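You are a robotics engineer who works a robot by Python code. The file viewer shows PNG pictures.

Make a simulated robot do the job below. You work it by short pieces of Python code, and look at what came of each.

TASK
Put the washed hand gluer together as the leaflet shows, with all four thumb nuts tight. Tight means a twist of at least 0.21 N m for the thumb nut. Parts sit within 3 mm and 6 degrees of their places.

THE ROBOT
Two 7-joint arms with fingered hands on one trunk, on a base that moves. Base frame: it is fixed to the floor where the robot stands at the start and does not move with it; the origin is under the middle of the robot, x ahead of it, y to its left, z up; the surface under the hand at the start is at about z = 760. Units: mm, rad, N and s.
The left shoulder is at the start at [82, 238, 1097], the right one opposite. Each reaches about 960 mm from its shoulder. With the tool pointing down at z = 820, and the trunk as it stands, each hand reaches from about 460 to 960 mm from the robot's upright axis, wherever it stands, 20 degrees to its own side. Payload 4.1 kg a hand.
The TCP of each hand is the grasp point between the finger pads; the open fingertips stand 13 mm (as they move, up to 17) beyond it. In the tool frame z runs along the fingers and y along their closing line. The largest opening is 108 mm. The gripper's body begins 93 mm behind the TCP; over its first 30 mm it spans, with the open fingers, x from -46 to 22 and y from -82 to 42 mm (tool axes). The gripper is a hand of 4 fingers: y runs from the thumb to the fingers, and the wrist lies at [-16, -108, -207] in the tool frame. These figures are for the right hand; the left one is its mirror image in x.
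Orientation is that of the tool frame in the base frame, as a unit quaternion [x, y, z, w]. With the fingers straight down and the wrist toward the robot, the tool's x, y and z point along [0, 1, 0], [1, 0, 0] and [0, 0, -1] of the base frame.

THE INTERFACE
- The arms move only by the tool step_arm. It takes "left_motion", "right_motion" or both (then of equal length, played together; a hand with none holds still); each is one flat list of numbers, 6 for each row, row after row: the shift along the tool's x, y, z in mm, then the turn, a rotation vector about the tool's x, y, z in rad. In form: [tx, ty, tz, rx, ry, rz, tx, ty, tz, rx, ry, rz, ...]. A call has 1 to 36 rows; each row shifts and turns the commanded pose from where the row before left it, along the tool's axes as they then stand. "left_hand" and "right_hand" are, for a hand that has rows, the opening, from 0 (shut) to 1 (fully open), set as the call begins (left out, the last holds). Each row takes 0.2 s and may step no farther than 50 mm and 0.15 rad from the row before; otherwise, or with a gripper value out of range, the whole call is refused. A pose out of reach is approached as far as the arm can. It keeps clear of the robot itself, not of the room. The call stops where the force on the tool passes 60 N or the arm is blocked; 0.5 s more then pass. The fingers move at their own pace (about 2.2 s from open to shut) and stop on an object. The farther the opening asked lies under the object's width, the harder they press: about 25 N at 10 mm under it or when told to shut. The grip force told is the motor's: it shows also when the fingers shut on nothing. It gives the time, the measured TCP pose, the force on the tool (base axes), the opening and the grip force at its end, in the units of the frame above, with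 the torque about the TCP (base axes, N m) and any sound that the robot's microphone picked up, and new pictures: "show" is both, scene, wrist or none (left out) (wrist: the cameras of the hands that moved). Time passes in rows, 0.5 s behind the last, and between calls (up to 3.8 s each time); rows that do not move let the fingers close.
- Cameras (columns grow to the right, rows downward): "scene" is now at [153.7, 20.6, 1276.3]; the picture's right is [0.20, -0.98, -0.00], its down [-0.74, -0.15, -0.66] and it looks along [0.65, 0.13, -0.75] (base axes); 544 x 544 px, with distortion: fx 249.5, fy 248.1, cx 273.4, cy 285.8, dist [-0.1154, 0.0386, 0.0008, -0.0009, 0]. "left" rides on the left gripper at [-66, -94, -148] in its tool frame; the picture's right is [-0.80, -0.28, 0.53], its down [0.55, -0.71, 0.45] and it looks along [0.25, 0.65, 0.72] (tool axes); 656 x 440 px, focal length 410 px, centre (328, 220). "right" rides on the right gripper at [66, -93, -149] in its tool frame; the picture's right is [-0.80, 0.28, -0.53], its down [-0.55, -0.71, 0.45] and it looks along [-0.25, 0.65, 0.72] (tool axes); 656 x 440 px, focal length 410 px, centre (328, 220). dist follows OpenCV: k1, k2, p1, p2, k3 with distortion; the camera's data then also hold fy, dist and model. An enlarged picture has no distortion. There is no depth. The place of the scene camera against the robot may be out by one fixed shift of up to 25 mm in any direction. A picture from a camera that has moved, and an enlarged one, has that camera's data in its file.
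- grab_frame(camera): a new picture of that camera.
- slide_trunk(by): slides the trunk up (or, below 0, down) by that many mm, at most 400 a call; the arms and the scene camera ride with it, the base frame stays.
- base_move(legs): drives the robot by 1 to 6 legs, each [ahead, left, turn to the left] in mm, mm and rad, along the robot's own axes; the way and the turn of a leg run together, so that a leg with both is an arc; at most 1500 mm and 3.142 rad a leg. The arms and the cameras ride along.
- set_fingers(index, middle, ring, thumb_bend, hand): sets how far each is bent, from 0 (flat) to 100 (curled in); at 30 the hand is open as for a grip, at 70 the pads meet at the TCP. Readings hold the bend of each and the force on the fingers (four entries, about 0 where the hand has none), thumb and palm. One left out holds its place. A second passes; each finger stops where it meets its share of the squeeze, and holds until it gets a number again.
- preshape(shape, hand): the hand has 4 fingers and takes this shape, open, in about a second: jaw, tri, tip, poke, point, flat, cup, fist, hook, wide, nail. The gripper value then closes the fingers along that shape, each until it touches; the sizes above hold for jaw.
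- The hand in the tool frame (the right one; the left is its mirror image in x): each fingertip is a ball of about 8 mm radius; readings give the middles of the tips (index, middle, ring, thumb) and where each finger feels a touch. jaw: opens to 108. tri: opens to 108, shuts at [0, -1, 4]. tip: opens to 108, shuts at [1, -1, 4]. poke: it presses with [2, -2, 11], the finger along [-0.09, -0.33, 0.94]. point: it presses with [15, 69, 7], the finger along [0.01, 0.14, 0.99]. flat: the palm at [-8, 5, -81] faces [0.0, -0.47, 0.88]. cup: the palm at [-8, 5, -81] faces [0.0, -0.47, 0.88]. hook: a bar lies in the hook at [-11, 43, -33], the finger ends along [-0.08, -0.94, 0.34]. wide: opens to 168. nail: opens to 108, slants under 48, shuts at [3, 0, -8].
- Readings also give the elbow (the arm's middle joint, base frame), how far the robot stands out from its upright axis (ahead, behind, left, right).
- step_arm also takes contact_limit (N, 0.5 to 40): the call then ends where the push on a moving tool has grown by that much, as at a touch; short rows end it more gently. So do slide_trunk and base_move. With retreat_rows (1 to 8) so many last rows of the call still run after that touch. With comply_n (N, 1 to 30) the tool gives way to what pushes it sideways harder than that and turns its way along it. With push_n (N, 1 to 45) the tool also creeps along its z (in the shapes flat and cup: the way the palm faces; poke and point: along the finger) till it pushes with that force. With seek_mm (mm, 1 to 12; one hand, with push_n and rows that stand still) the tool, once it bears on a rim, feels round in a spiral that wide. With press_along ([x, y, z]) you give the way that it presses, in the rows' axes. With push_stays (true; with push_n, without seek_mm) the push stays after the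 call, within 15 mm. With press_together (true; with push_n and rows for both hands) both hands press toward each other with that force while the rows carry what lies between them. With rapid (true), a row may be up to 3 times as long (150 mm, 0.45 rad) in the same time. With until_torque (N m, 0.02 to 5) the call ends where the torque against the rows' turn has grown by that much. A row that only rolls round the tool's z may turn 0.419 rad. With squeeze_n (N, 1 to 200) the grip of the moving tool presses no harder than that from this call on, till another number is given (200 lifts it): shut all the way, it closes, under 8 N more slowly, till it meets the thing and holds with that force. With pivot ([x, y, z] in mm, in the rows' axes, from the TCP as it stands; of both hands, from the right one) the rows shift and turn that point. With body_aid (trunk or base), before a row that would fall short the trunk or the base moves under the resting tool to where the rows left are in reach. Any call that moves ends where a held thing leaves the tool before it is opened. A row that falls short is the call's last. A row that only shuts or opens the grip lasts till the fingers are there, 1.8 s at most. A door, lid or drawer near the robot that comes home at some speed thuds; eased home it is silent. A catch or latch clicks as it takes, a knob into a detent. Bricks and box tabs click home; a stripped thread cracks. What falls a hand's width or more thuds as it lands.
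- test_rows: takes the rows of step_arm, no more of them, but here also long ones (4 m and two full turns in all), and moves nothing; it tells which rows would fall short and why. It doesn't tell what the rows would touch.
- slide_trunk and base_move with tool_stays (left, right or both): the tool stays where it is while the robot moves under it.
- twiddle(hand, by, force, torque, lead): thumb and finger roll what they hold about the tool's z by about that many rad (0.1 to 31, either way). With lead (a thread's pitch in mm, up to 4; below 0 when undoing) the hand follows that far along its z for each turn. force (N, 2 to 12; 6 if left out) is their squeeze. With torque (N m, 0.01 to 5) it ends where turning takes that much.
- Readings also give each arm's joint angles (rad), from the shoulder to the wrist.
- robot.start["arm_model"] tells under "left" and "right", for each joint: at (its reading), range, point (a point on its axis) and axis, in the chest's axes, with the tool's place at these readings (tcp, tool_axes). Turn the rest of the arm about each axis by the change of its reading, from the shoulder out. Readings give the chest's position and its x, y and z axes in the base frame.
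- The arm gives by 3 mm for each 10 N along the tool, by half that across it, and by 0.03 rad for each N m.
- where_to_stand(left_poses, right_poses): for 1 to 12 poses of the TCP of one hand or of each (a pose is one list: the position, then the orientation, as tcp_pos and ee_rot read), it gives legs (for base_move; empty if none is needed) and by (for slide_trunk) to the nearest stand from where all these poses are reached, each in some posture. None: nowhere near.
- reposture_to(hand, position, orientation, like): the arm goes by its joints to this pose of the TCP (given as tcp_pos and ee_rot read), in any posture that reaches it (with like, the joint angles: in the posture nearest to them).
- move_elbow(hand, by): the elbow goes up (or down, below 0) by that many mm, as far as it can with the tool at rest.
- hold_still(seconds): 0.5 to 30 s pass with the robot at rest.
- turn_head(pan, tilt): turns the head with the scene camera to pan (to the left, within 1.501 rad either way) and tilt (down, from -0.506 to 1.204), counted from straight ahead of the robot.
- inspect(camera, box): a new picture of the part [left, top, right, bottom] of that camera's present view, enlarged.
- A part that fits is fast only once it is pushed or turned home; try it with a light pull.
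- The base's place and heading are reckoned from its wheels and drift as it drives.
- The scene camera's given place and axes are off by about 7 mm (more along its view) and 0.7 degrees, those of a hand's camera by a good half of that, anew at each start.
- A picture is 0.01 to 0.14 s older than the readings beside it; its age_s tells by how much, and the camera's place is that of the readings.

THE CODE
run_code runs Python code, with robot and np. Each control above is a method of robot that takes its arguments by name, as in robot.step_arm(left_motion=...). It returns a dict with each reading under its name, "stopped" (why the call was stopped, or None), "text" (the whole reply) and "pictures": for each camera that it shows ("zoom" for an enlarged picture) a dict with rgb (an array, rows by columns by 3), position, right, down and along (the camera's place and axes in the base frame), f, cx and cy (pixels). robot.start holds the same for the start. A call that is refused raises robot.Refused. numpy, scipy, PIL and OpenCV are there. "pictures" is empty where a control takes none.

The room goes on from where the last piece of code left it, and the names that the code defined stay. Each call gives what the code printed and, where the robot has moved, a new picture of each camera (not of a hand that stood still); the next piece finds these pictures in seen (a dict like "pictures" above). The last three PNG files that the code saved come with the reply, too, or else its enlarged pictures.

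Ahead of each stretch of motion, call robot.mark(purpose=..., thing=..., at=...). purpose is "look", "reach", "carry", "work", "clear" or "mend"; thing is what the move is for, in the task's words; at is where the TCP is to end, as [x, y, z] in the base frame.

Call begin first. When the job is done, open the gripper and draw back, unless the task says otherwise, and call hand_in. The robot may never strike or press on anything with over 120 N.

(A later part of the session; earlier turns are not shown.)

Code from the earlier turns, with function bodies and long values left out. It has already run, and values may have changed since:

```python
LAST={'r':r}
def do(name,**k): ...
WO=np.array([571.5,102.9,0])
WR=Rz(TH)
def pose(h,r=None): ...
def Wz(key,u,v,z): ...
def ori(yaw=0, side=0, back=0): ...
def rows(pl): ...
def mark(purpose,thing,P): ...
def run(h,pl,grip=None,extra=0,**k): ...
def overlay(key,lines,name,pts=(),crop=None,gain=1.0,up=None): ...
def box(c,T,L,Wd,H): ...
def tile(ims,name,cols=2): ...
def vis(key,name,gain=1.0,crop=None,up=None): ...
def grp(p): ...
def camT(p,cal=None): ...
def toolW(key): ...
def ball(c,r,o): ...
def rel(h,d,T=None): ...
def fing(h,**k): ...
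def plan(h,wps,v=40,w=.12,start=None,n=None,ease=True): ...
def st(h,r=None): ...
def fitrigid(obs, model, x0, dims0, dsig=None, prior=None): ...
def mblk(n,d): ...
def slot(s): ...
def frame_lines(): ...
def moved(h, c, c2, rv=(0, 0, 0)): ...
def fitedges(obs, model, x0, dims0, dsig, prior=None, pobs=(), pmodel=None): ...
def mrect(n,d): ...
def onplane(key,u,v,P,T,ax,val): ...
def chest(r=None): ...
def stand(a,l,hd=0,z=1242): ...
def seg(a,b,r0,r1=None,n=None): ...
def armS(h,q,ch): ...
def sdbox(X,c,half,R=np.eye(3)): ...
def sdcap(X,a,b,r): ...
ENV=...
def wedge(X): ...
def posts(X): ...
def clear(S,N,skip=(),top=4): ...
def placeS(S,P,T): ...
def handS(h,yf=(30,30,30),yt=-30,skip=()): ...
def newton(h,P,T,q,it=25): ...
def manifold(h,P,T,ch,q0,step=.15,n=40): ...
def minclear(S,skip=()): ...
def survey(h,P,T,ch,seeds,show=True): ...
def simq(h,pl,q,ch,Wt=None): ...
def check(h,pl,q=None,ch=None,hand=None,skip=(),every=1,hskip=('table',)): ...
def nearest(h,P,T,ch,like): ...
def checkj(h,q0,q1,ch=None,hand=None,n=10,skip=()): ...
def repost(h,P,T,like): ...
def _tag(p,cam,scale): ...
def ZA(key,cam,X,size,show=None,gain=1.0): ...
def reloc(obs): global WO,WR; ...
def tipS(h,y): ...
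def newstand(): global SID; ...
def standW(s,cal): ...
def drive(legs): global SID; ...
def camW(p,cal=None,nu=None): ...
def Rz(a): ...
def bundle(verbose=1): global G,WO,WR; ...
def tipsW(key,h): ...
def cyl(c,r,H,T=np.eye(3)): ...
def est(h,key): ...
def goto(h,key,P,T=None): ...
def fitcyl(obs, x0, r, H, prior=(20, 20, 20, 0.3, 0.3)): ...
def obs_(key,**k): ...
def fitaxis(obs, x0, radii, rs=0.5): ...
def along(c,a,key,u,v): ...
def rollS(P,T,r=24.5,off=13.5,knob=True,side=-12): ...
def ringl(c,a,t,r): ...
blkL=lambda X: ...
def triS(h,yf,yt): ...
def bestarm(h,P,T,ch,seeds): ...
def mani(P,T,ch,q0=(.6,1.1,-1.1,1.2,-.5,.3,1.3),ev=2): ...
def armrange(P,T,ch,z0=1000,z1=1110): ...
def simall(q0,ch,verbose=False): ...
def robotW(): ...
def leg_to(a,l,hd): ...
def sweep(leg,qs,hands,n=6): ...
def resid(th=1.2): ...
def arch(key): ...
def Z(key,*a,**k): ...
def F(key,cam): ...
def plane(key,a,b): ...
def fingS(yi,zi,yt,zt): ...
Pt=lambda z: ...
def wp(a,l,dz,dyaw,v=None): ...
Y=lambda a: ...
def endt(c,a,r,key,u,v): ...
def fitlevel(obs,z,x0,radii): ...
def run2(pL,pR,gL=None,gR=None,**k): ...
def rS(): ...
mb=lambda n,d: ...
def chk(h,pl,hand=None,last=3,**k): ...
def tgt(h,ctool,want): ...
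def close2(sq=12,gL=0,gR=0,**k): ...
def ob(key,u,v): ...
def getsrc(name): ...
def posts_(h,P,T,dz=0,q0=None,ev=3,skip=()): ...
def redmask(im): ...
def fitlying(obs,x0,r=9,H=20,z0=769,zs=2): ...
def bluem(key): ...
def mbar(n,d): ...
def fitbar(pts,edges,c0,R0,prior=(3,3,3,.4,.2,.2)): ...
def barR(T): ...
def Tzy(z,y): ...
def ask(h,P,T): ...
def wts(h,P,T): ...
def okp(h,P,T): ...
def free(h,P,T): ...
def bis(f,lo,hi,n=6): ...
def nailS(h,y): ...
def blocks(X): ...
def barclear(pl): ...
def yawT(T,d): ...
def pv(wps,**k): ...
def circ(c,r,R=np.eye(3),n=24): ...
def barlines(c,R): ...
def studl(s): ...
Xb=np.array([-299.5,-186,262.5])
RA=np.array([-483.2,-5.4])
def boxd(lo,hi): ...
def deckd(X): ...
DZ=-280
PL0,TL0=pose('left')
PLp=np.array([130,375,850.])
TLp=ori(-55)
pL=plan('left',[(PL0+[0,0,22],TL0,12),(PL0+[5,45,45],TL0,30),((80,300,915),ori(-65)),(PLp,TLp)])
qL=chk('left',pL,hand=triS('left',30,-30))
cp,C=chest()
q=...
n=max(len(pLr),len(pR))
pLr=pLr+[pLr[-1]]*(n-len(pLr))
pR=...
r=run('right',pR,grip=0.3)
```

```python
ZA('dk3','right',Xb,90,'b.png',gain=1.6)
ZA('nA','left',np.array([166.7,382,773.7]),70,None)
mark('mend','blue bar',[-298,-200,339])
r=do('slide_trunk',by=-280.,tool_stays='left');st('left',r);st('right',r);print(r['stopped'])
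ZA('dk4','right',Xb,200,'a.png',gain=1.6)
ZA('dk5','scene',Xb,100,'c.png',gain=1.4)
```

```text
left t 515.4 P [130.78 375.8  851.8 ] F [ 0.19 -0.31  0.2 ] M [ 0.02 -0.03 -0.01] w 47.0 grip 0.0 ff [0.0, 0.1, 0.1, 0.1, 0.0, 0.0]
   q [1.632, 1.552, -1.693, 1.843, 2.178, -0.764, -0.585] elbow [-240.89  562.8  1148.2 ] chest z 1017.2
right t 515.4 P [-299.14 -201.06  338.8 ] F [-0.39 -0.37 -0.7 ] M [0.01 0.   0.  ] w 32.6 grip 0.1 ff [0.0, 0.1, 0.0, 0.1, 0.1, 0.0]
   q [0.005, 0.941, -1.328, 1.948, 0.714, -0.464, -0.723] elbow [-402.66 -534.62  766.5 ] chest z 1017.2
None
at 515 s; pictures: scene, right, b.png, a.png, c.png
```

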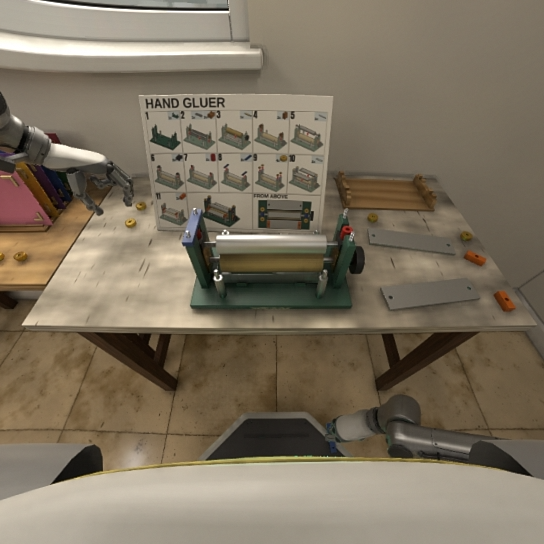

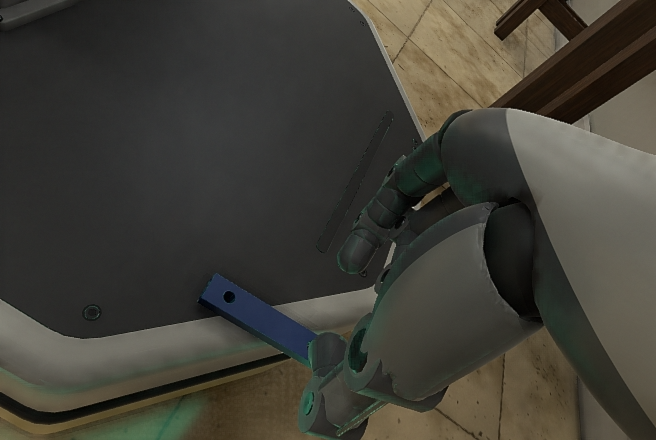

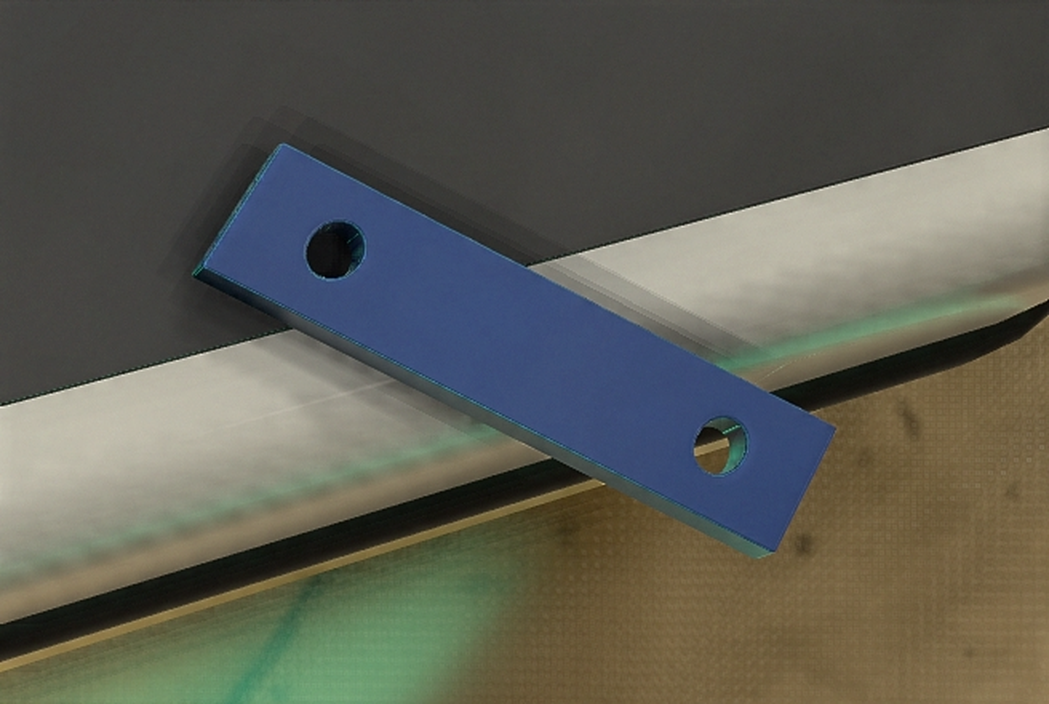

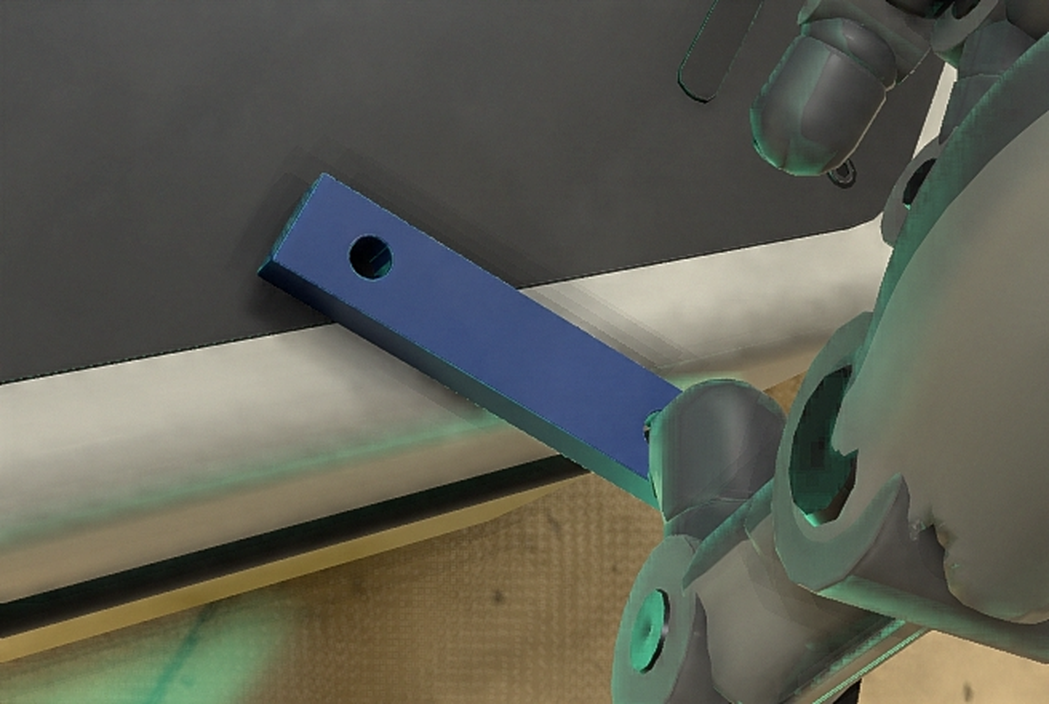

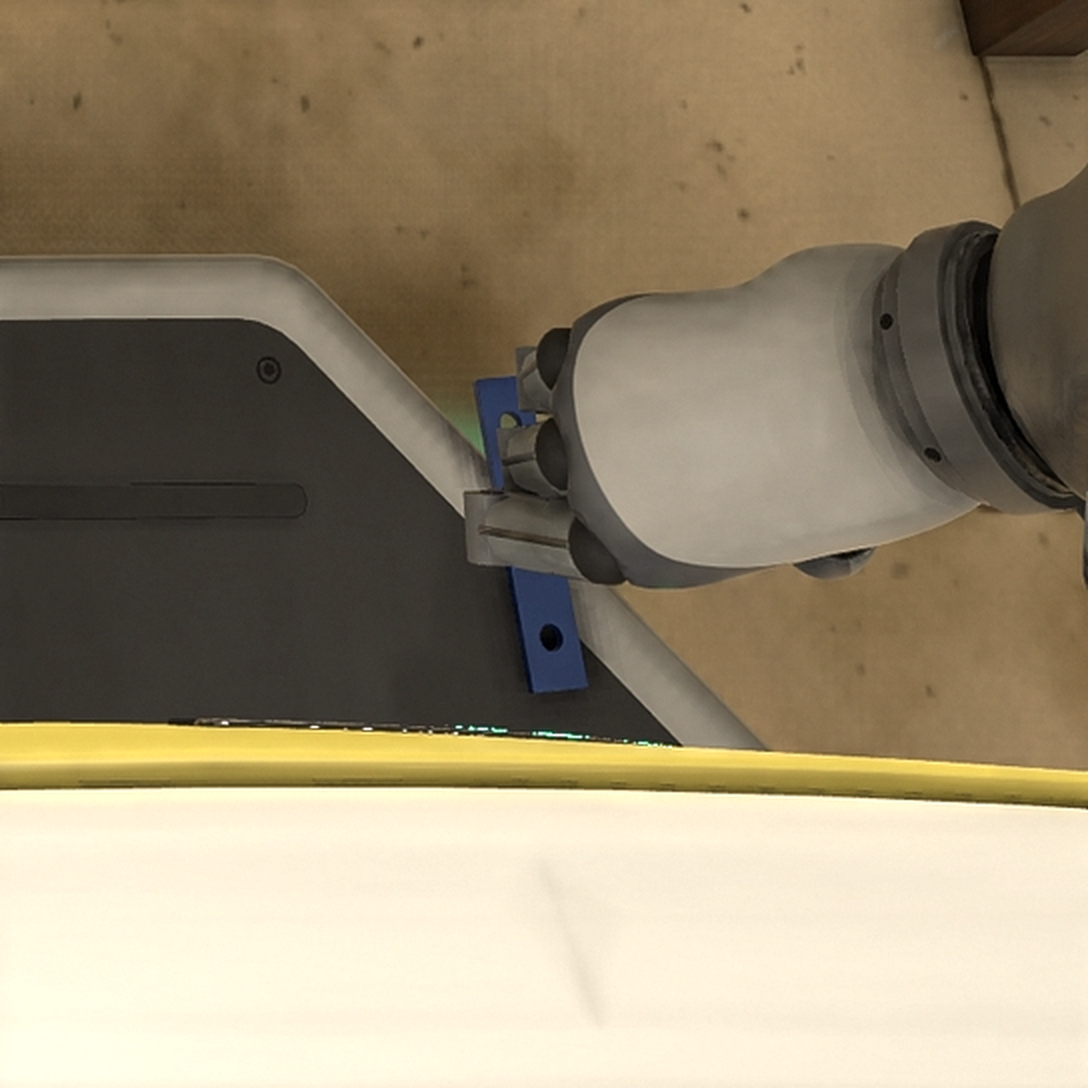

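```python
h='right'
R0=Rz(np.radians(184.7))
p3=[('dk3','hole',335,250),('dk3','hole2',721,446),('dk3','ct',282,143),('dk3','ci',203,264),('dk3','cib',192,274),('dk3','dt',836,428),('dk3','di',776,552),('dk3','dib',759,558)]
p4=[('dk4','hole',370,257),('dk4','ct',324,173),('dk4','ci',271,257),('dk4','cib',256,273)]
e4=[('dk4','ct',680,392),('dk4','ci',647,479)]
p5=[('dk5','hole',551,637),('dk5','ct',534,692),('dk5','ci',587,687),('dk5','dt',476,380)]
p1=[('dk1','hole',711,289),('dk1','hole2',535,420),('dk1','ci',729,243),('dk1','ct',779,276),('dk1','di',473,434),('dk1','dt',521,467)]
pr=(10,10,10,.02,.02,.2)
for pp,ee in((p4,e4),(p3+p4,e4),(p3+p4+p5,e4),(p3+p4+p5+p1,e4)):cD,RD2=fitbar(pp,ee,Xb,R0,pr)
T=ori(94.7,0,-1.5)
for z in(262,260,258,256,254,252):
    print(z,ask(h,[-299,-186,z],T).split('\n')[0][:200])
```

```text
centre [-301.64 -187.21  265.3 ] roll/pitch/yaw [-0.03  0.17 -1.03] sd [0.18 1.   2.02] [0.91 0.91 0.46] rms 0.35
centre [-300.47 -185.89  263.1 ] roll/pitch/yaw [-0.35  1.94 -1.4 ] sd [0.07 0.13 0.36] [0.69 0.41 0.15] rms 2.14
centre [-300.43 -185.91  263.2 ] roll/pitch/yaw [-0.07  0.51 -0.83] sd [0.05 0.07 0.19] [0.67 0.25 0.09] rms 2.09
centre [-300.46 -185.6   262.43] roll/pitch/yaw [ 0.23 -0.23 -0.57] sd [0.04 0.04 0.1 ] [0.59 0.15 0.06] rms 2.2
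262 every row is in reach
260 every row is in reach
258 right hand would fall short: row 1 (row 1: the arm would meet the robot's body; short by 4.0 mm and 0.0 rad; no clear posture reaches the last pose from here; it does with the base 0.0 mm ahead and 10
256 right hand would fall short: row 1 (row 1: the arm would meet the robot's body; short by 5.0 mm and 0.0 rad; no clear posture reaches the last pose from here; it does with the base 0.0 mm ahead and 10
254 right hand would fall short: row 1 (row 1: the arm would meet the robot's body; short by 8.0 mm and 0.0 rad; no clear posture reaches the last pose from here; it does with the base 0.0 mm ahead and 10
252 right hand would fall short: row 1 (row 1: the arm would meet the robot's body; short by 10.0 mm and 0.0 rad; no clear posture reaches the last pose from here; it does with the base 0.0 mm ahead and 1
at 515 s; pictures: scene
```

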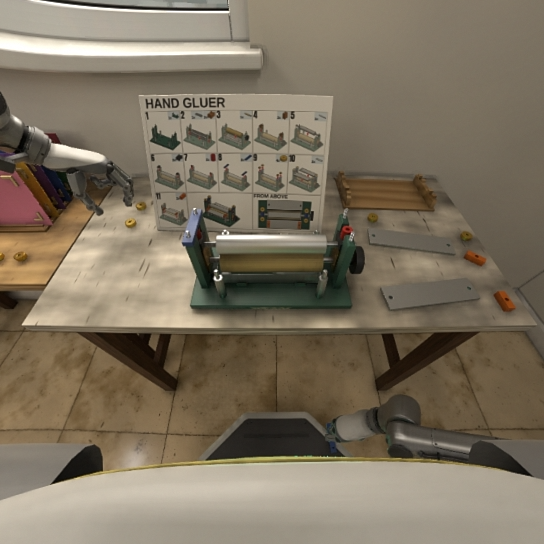

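```python
for k,u,v in(('dk2',622,403),('dk2',250,403),('dk2',440,400),('dk5',290,262)):
    X=Wz(k,u,v,245);d=X[:2]-RA;print(X,np.linalg.norm(d),np.degrees(np.arctan2(d[1],d[0])))
def rad(phi,r,z):return np.r_[RA+r*np.array([np.cos(np.radians(phi)),np.sin(np.radians(phi))]),z]
ok=lambda P,T:ask(h,P,T).startswith('every')
for phi in(-21,-32,-44):
    T=ori(90+phi)
    print(phi,[bis(lambda r:free(h,rad(phi,r,z),T),280,320,6) for z in(250,240)])
print(bis(lambda z:ok([-300.5,-185.8,z],ori(94,0,-1.5)),256,264,5),bis(lambda z:ok([-300.5,-185.8,z],ori(94,0,0)),256,264,5))
```

```text
[-217.7  -115.25  245.  ] 287.3220822535402 -22.476987824706868
[-215.73  100.63  245.  ] 287.72451906747057 21.624733768797334
[-215.21   -9.65  245.  ] 268.02100606493406 -0.9079913541820268
[-218.3  -115.63  245.  ] 286.92147218707254 -22.593234933942625
-21 [302.8, 302.8]
-32 [302.2, 302.8]
-44 [302.2, 302.2]
258.4 257.9
at 515 s; pictures: scene
```

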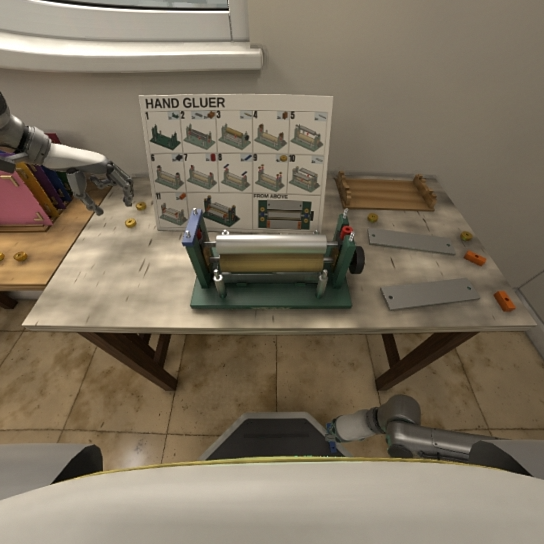

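```python
TD=ori(94,0,-1)
PD=np.array([-300.5,-185.8,260.3])+TD@[-1,-0.5,0]
mark('mend','blue bar',PD)
pl=plan(h,[(PD+[0,-2,30],TD,25),(PD+[0,0,10],TD,10),(PD,TD,5)])
r=run(h,pl,contact_limit=5)
print(tipsW(h) if 'tipsW' in globals() else '')
Z('dk6','right',[200,150,440,340],'a.png',gain=1.7)
```

```text
right t 519.3 P [-298.67 -185.91  261.8 ] F [-0.56 -0.51 -0.9 ] M [ 0.   -0.01  0.  ] w 32.6 grip 0.1 ff [0.0, 0.1, 0.0, 0.1, 0.1, 0.0]
   q [0.038, 0.775, -1.384, 1.667, 0.761, -0.363, -0.787] elbow [-393.01 -486.31  722.1 ] chest z 1017.1
   err [0.8  0.32 1.49] rot deg [-0.06  0.02 -0.18]
    ["right joints allow a turn about the tool's z of: [1.396, -3.84]"]
Traceback (most recent call last):
  File "code288", line 6, in <module>
    print(tipsW(h) if 'tipsW' in globals() else '')
          ~~~~~^^^
TypeError: tipsW() missing 1 required positional argument: 'h'
at 519 s; pictures: scene, right
```

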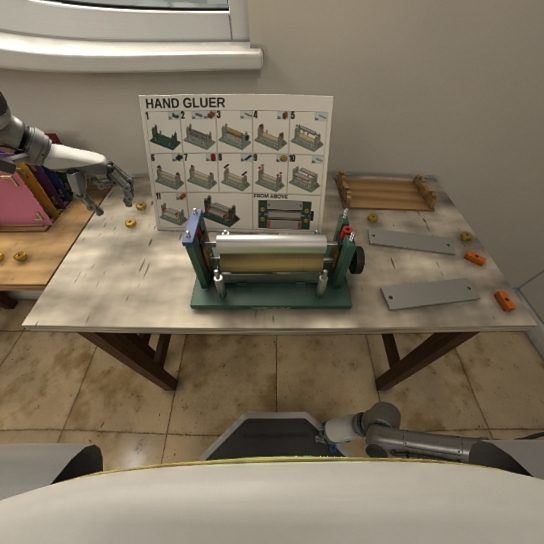

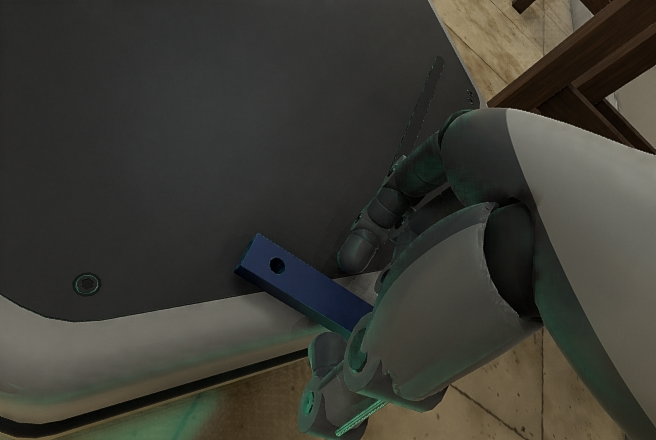

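```python
r=run(h,[pose(h)],grip=0,extra=1,squeeze_n=4)
print(r['right_fingertips'])
Z('dk6','right',[200,190,440,380],'a.png',gain=1.7)
```

```text
right t 521.0 P [-299.47 -185.99  261.6 ] F [-0.19  1.29  1.6 ] M [0.01 0.   0.01] w 10.5 grip 3.8 ff [5.0, 0.0, 0.1, 0.0, 3.4, 0.1]
   q [0.037, 0.777, -1.382, 1.67, 0.759, -0.365, -0.787] elbow [-395.47 -489.81  722.9 ] chest z 1017.2
   right_touch [[1.6, 9.5, -2.2], None, None, [-2.4, -8.6, -0.9]]
   err [-0.8  -0.08 -0.2 ] rot deg [ 0.02  0.11 -0.  ]
    ["right joints allow a turn about the tool's z of: [1.396, -3.84]"]
[[2.0, 12.6, -6.9], [-9.4, -3.6, -56.2], [-26.9, -7.5, -65.0], [1.3, -14.6, -7.9]]
at 521 s; pictures: scene, right, a.png
```

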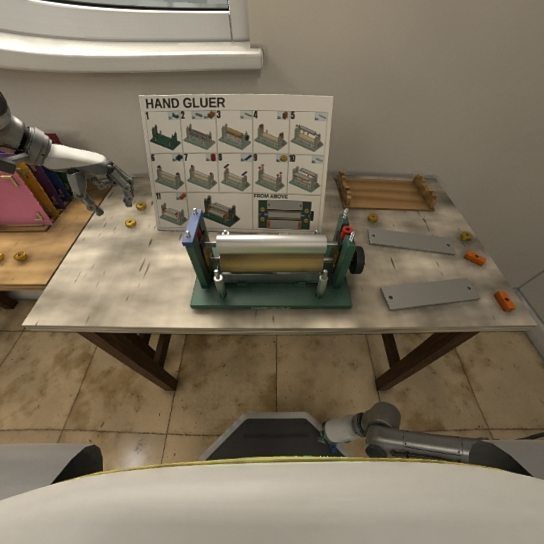

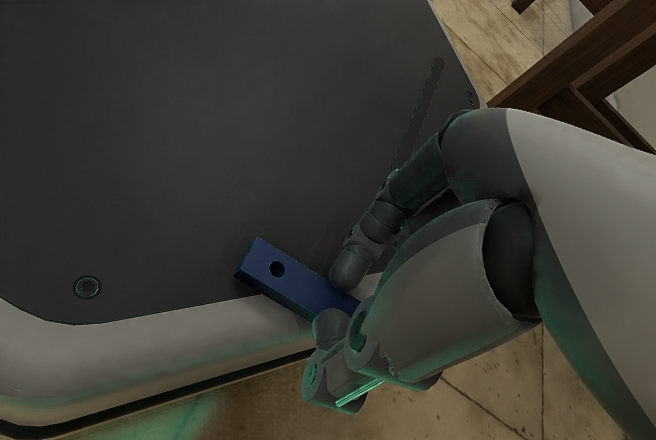

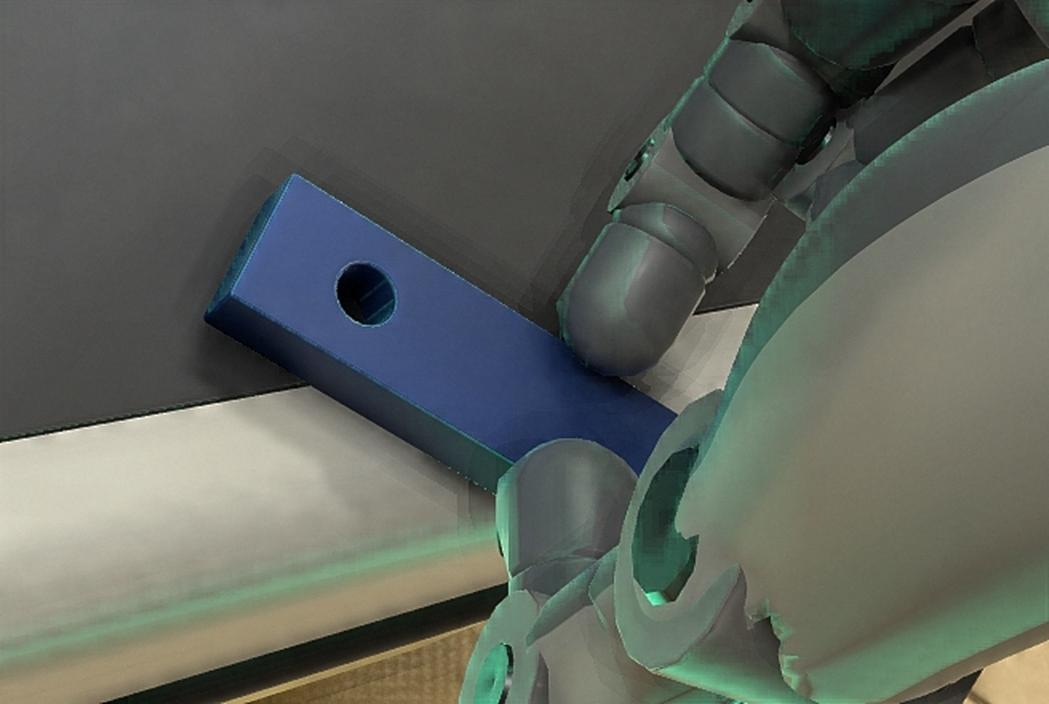

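```python
P,T=pose(h)
T1=ori(53,0,-1);P1=rad(-23.5,264,261.4)
mark('mend','blue bar',P1)
pl=plan(h,[(P1,T1,9)],w=.07)
print(robot.test_rows(right_motion=rows(pl))['text'].split('\n')[0])
r=run(h,pl)
print(r['right_fingertips'])
Z('dk7','right',[200,190,440,380],'a.png',gain=1.7)
ZA('dk8','scene',P1,80,'b.png',gain=1.4)
```

```text
every row is in reach
right t 522.3 P [-286.66 -171.47  262.6 ] F [-0.26 -3.72  3.9 ] M [ 0.02 -0.03 -0.03] w 11.4 grip 4.7 ff [2.9, 0.0, 0.0, 0.1, 6.5, 0.0]
   q [-0.066, 0.717, -1.243, 1.66, 0.641, -0.396, -0.674] elbow [-426.8 -470.5  708.6] chest z 1017.2
   right_touch [[-1.0, 8.2, -1.9], None, None, [-1.3, -10.3, -1.3]]
   err [-45.56 -60.8    1.2 ] rot deg [-0.33 -0.01 32.61]
    ["right hand out of reach, approached as far as the arm can: row 4 (row 4: the arm would meet the robot's body; short by 8.0 mm and 0.052 rad)", "right joints allow a turn about the tool's z of: [1.222, -4.014]"]
[[1.9, 11.6, -8.4], [-8.9, -2.9, -60.2], [-27.1, -5.4, -67.7], [1.2, -16.4, -8.9]]
at 522 s; pictures: scene, right, a.png, b.png
```

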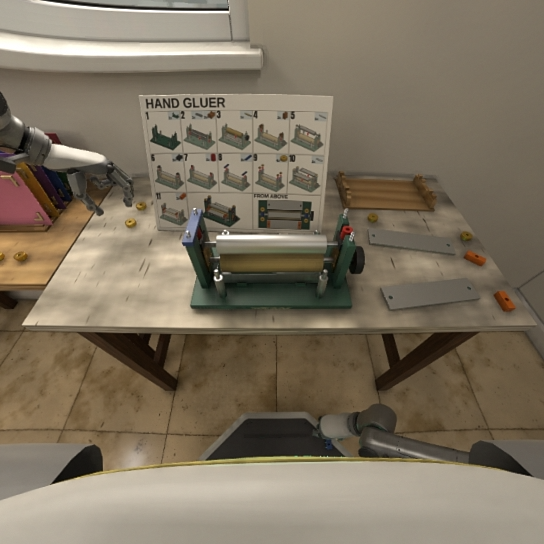

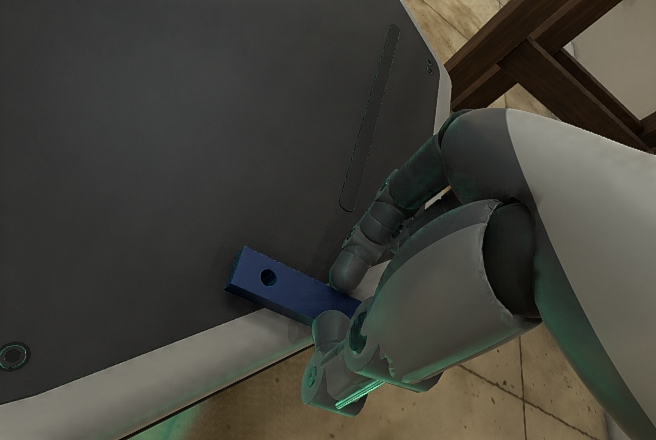

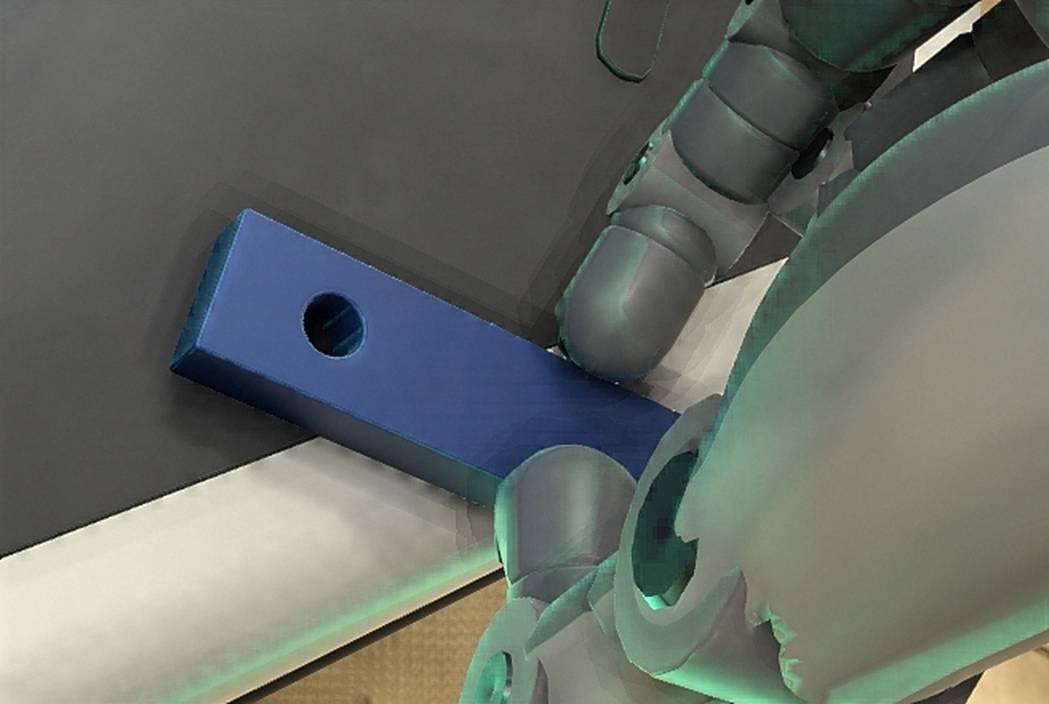

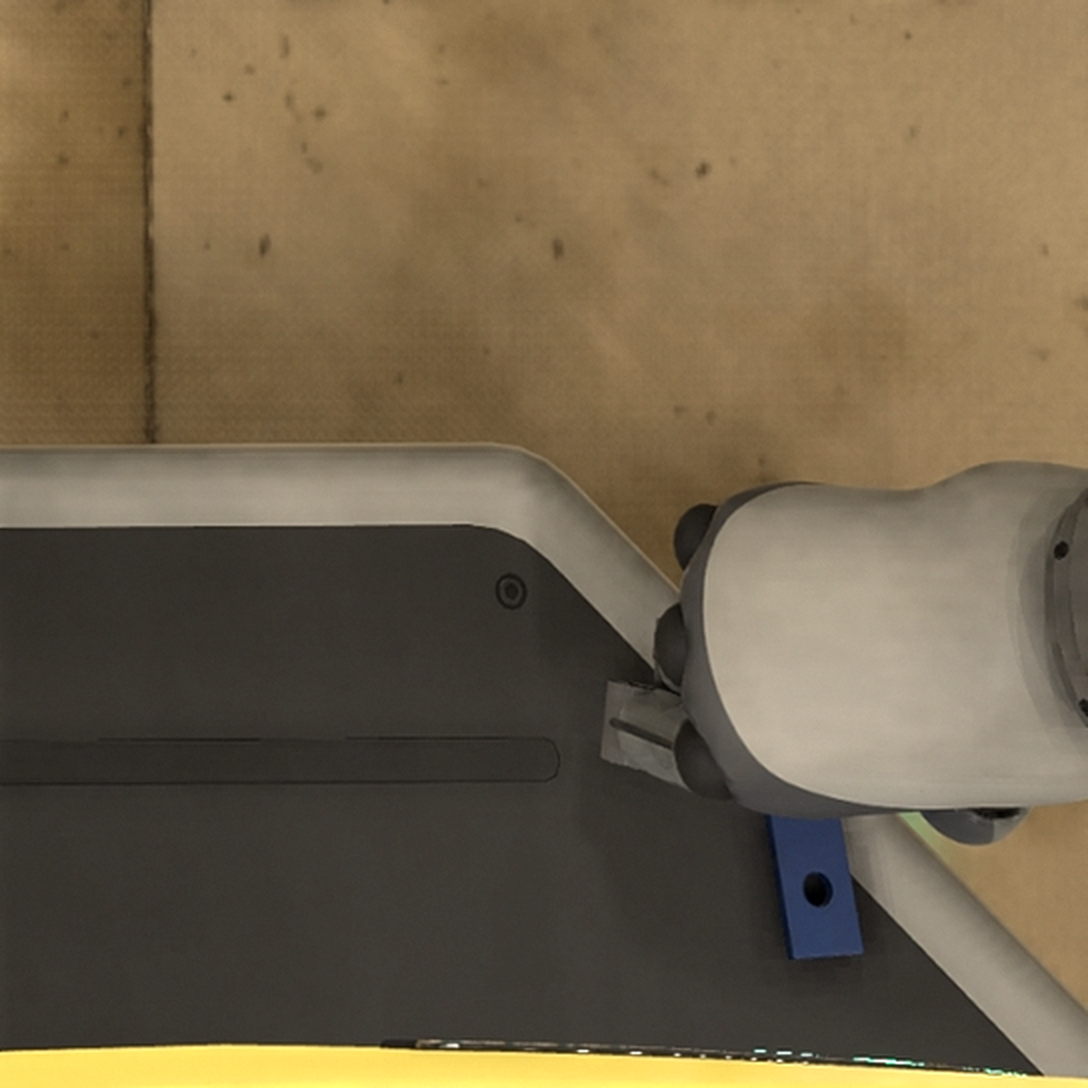

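```python
P,T=pose(h)
cD,RD2=fitbar([('dk7','hole',334,325),('dk7','ct',246,208),('dk7','ci',194,344),('dk7','cib',171,368),('dk8','hole',817,888),('dk8','ct',790,959),('dk8','ci',863,953)],[('dk7','ct',540,346),('dk7','ci',495,476),('dk7','ct',680,414)],np.r_[P[:2],262.5],R0,(10,10,.5,.01,.01,.2))
print('in tool',T.T@(cD-P))
for phi in(5,12,20):
    Pq=rad(phi,279,263);pl=plan(h,[(Pq,ori(93,0,-1),10)])
    print(phi,Pq,robot.test_rows(right_motion=rows(pl))['text'].split('\n')[0][:200])
    Q=simq(h,pl,LAST['r']['right_joint angles'],chest());S,N,_,_=armS(h,Q[-1],chest());print(Q[-1].round(2),S[5,:3].round(),S[-1,:3].round())
    print('  grip',free(h,rad(phi,308,262),ori(95)))
```

```text
centre [-290.94 -172.21  264.43] roll/pitch/yaw [-0.44 -0.59 -1.06] sd [0.08 0.18 0.3 ] [0.5  0.42 0.26] rms 1.51
in tool [ 4.21 -1.1  -1.81]
5 [-205.26   18.92  263.  ] every row is in reach
[ 0.16  0.31 -1.29  1.43  0.64 -0.62 -0.63] [-341. -330.  650.] [-245.  -53.  497.]
  grip True
12 [-210.3    52.61  263.  ] every row is in reach
[ 0.15  0.24 -1.28  1.38  0.59 -0.63 -0.61] [-346. -301.  644.] [-251.  -20.  496.]
  grip True
20 [-221.03   90.02  263.  ] every row is in reach
[ 0.13  0.15 -1.28  1.31  0.53 -0.65 -0.6 ] [-355. -268.  639.] [-262.   16.  495.]
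  grip True
at 522 s; pictures: scene
```

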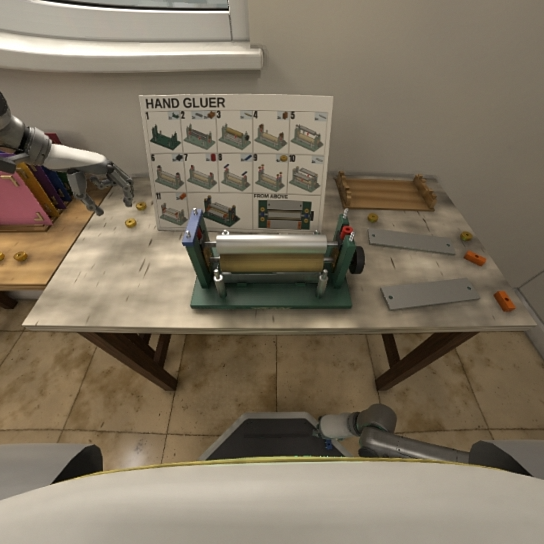

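```python
P,T=pose(h)
T1=ori(92,0,-1);P1=rad(19,270,263.0)
mark('mend','blue bar',P1)
pl=plan(h,[(P+[2,8,.5],ori(88,0,-1),7),(P+[10,40,.5],T1,14),(P1,T1,14)],w=.07)
r=run(h,pl)
print(r['right_fingertips'])
Z('dk7','right',[200,190,440,380],'a.png',gain=1.7)
ZA('dk8','scene',pose(h)[0],80,'b.png',gain=1.4)
```

```text
right t 526.9 P [-226.99   82.04  262.3 ] F [ 0.02 -0.45 -0.5 ] M [ 0.01 -0.   -0.04] w 12.1 grip 3.9 ff [2.9, 0.1, 0.0, 0.0, 2.9, 0.0]
   q [0.099, 0.171, -1.276, 1.353, 0.483, -0.646, -0.559] elbow [-360.37 -279.51  634.4 ] chest z 1016.6
   right_touch [[-3.9, 10.6, -0.2], None, None, [-3.7, -8.5, -2.5]]
   err [ 0.92 -0.46 -0.7 ] rot deg [-0.06  0.01 -0.19]
    ["right joints allow a turn about the tool's z of: [0.524, -1.571]"]
[[2.1, 13.4, -7.0], [-8.9, -2.9, -60.2], [-27.1, -5.9, -68.0], [1.1, -14.5, -9.7]]
at 527 s; pictures: scene, right, a.png, b.png
```

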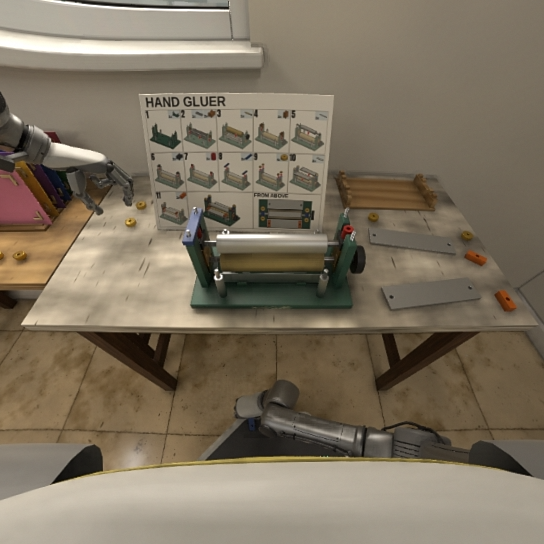

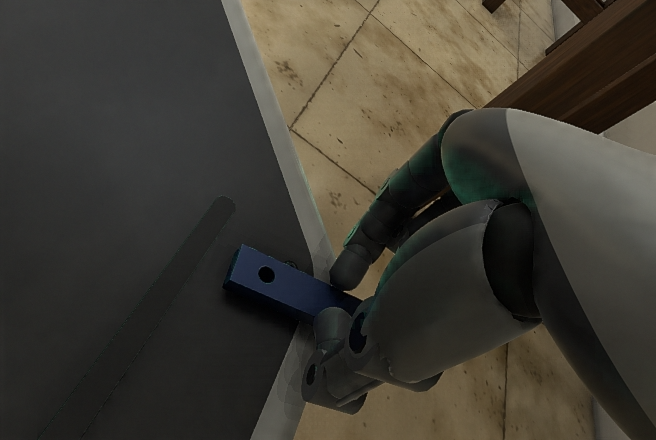

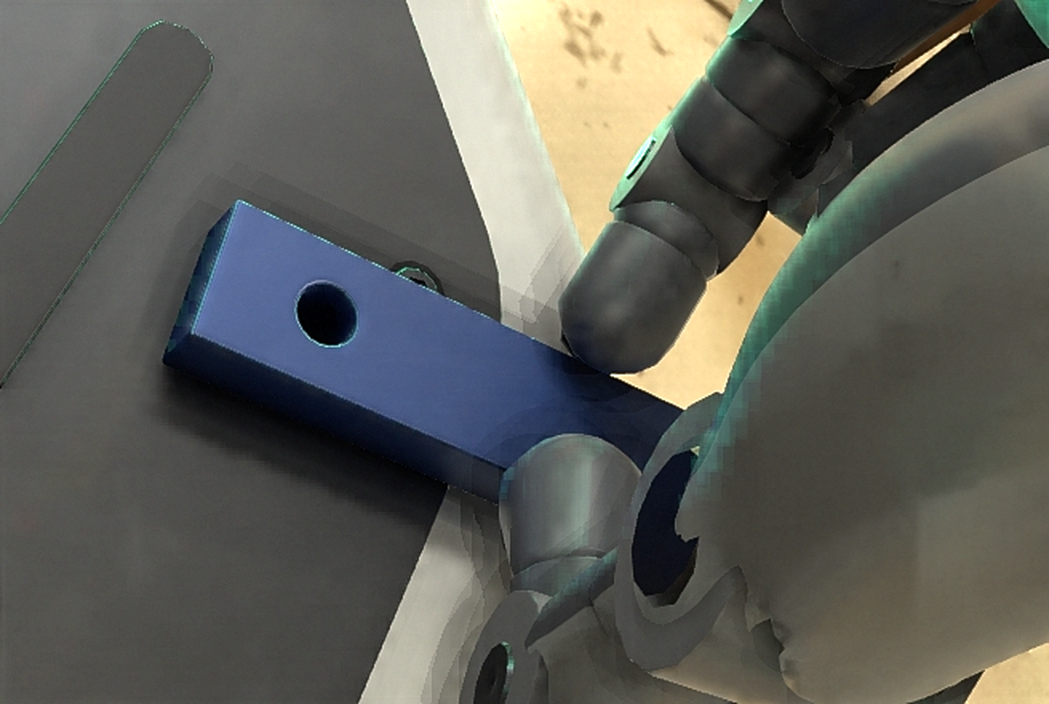

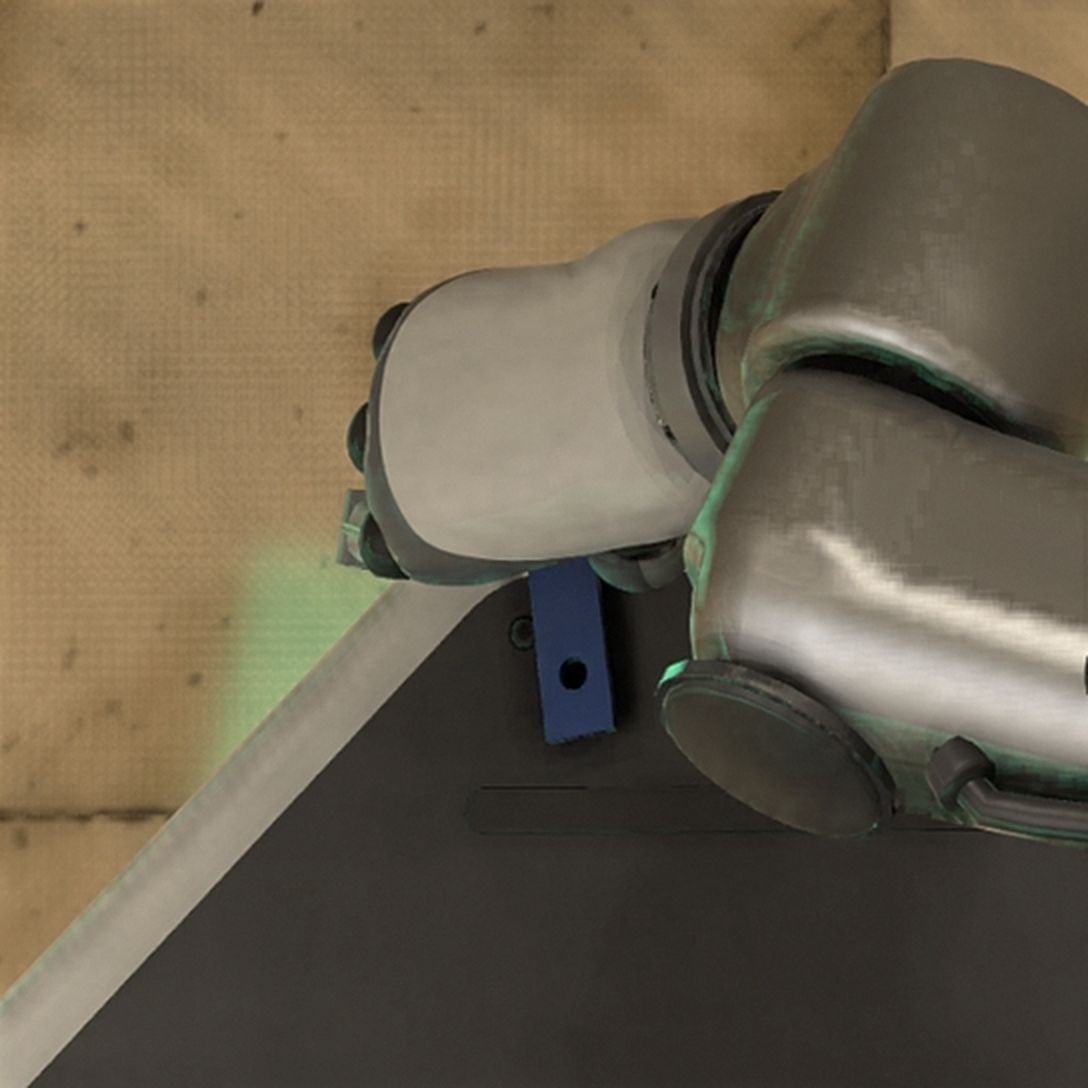

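```python
P,T=pose(h)
cD,RD2=fitbar([('dk7','hole',326,314),('dk7','ct',239,200),('dk7','ci',190,333),('dk7','cib',163,361),('dk8','hole',572,673),('dk8','ct',546,741),('dk8','ci',613,729)],[('dk7','ct',560,352),('dk7','ci',500,467),('dk7','ct',680,409),('dk7','cib',495,502),('dk8','ct',530,575),('dk8','ci',596,570)],np.r_[P[:2],262.5],R0,(10,10,3,.2,.1,.2))
print('in tool',T.T@(cD-P));d=cD[:2]-RA;print('r',np.linalg.norm(d),'phi',np.degrees(np.arctan2(d[1],d[0])),'head',np.degrees(np.arctan2(-RD2[1,0],-RD2[0,0])))
ring=[[rad(t,288,254) for t in np.linspace(-10,50,60)]]
overlay('dk7',barlines(cD,RD2)+ring,'a.png',gain=1.7,pts=[cD])
r=LAST['r'];print(r['text'][r['text'].find('robot x'):][:200]);print(WO,np.degrees(np.arctan2(WR[1,0],WR[0,0])))
```

```text
centre [-231.56   81.13  261.63] roll/pitch/yaw [0.21 1.36 4.1 ] sd [0.09 0.13 0.3 ] [1.   0.59 0.26] rms 1.16
in tool [ 4.6  -0.76  0.68]
r 266.09784312278106 phi 18.97556120043066 head 8.805953911587709
robot x, y, heading: [134.2, -102.5, 0.424]
stands out: [673.0, 289.0, 652.0, 349.0]
chest position: [138.2, -97.6, 1016.6]
chest axes: [[0.9124, 0.4092, -0.0027], [-0.4092, 0.9124, -0.0018], [0.0017,
[572.44 101.39   0.  ] 24.31207565615865
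at 527 s; pictures: a.png
```

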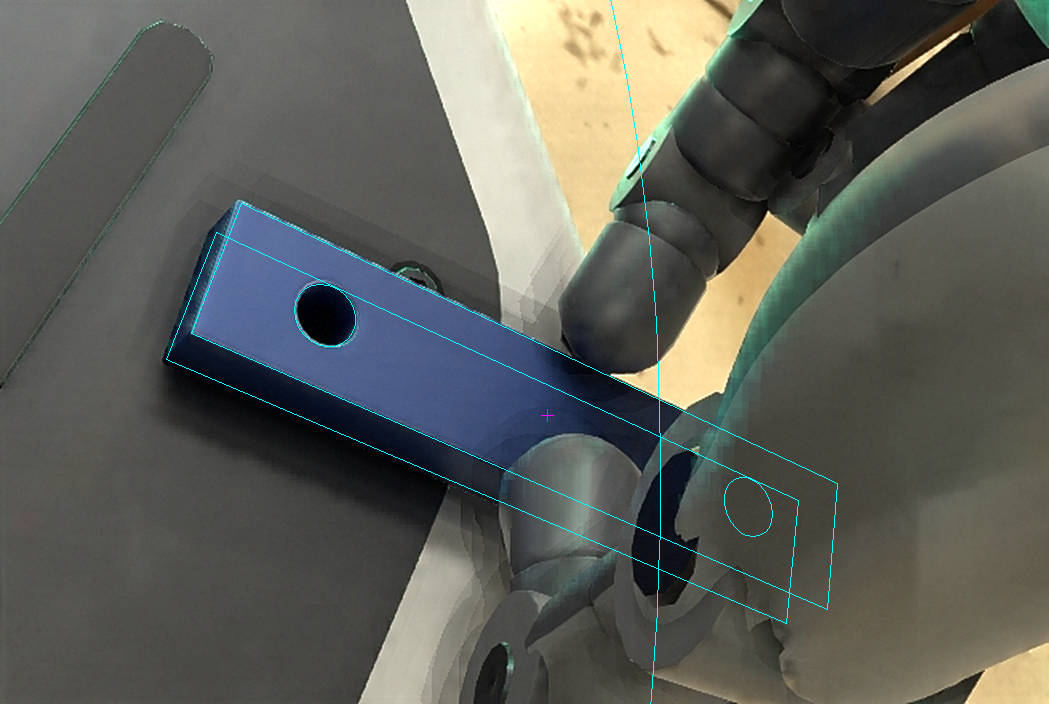

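```python
P,T=pose(h)
P1=P+np.r_[rad(22,279.3,0)[:2]-cD[:2],-1.0]
mark('mend','blue bar',P1)
pl=plan(h,[(P1+[0,0,.8],T,5),(P1,T,2)])
r=run(h,pl)
print(r['right_fingertips'])
Z('dk7','right',[200,190,440,380],'a.png',gain=1.7)
ZA('dk8','scene',pose(h)[0],80,'b.png',gain=1.4)
```

```text
right t 528.2 P [-219.67  100.68  261.7 ] F [-0.11 -0.72  1.1 ] M [-0.02  0.01 -0.04] w 12.3 grip 3.7 ff [3.4, 0.1, 0.0, 0.0, 4.0, 0.1]
   q [0.12, 0.124, -1.278, 1.299, 0.489, -0.642, -0.555] elbow [-358.34 -259.47  636.2 ] chest z 1016.6
   right_touch [[-2.8, 8.8, -0.4], None, None, [-3.0, -8.9, -0.6]]
   err [-0.    0.54  0.4 ] rot deg [ 0. -0. -0.]
    ["right joints allow a turn about the tool's z of: [0.524, -1.222]"]
[[2.2, 12.7, -7.0], [-8.9, -2.9, -60.2], [-27.1, -5.9, -68.0], [1.3, -14.5, -9.3]]
at 528 s; pictures: scene, right, a.png, b.png
```

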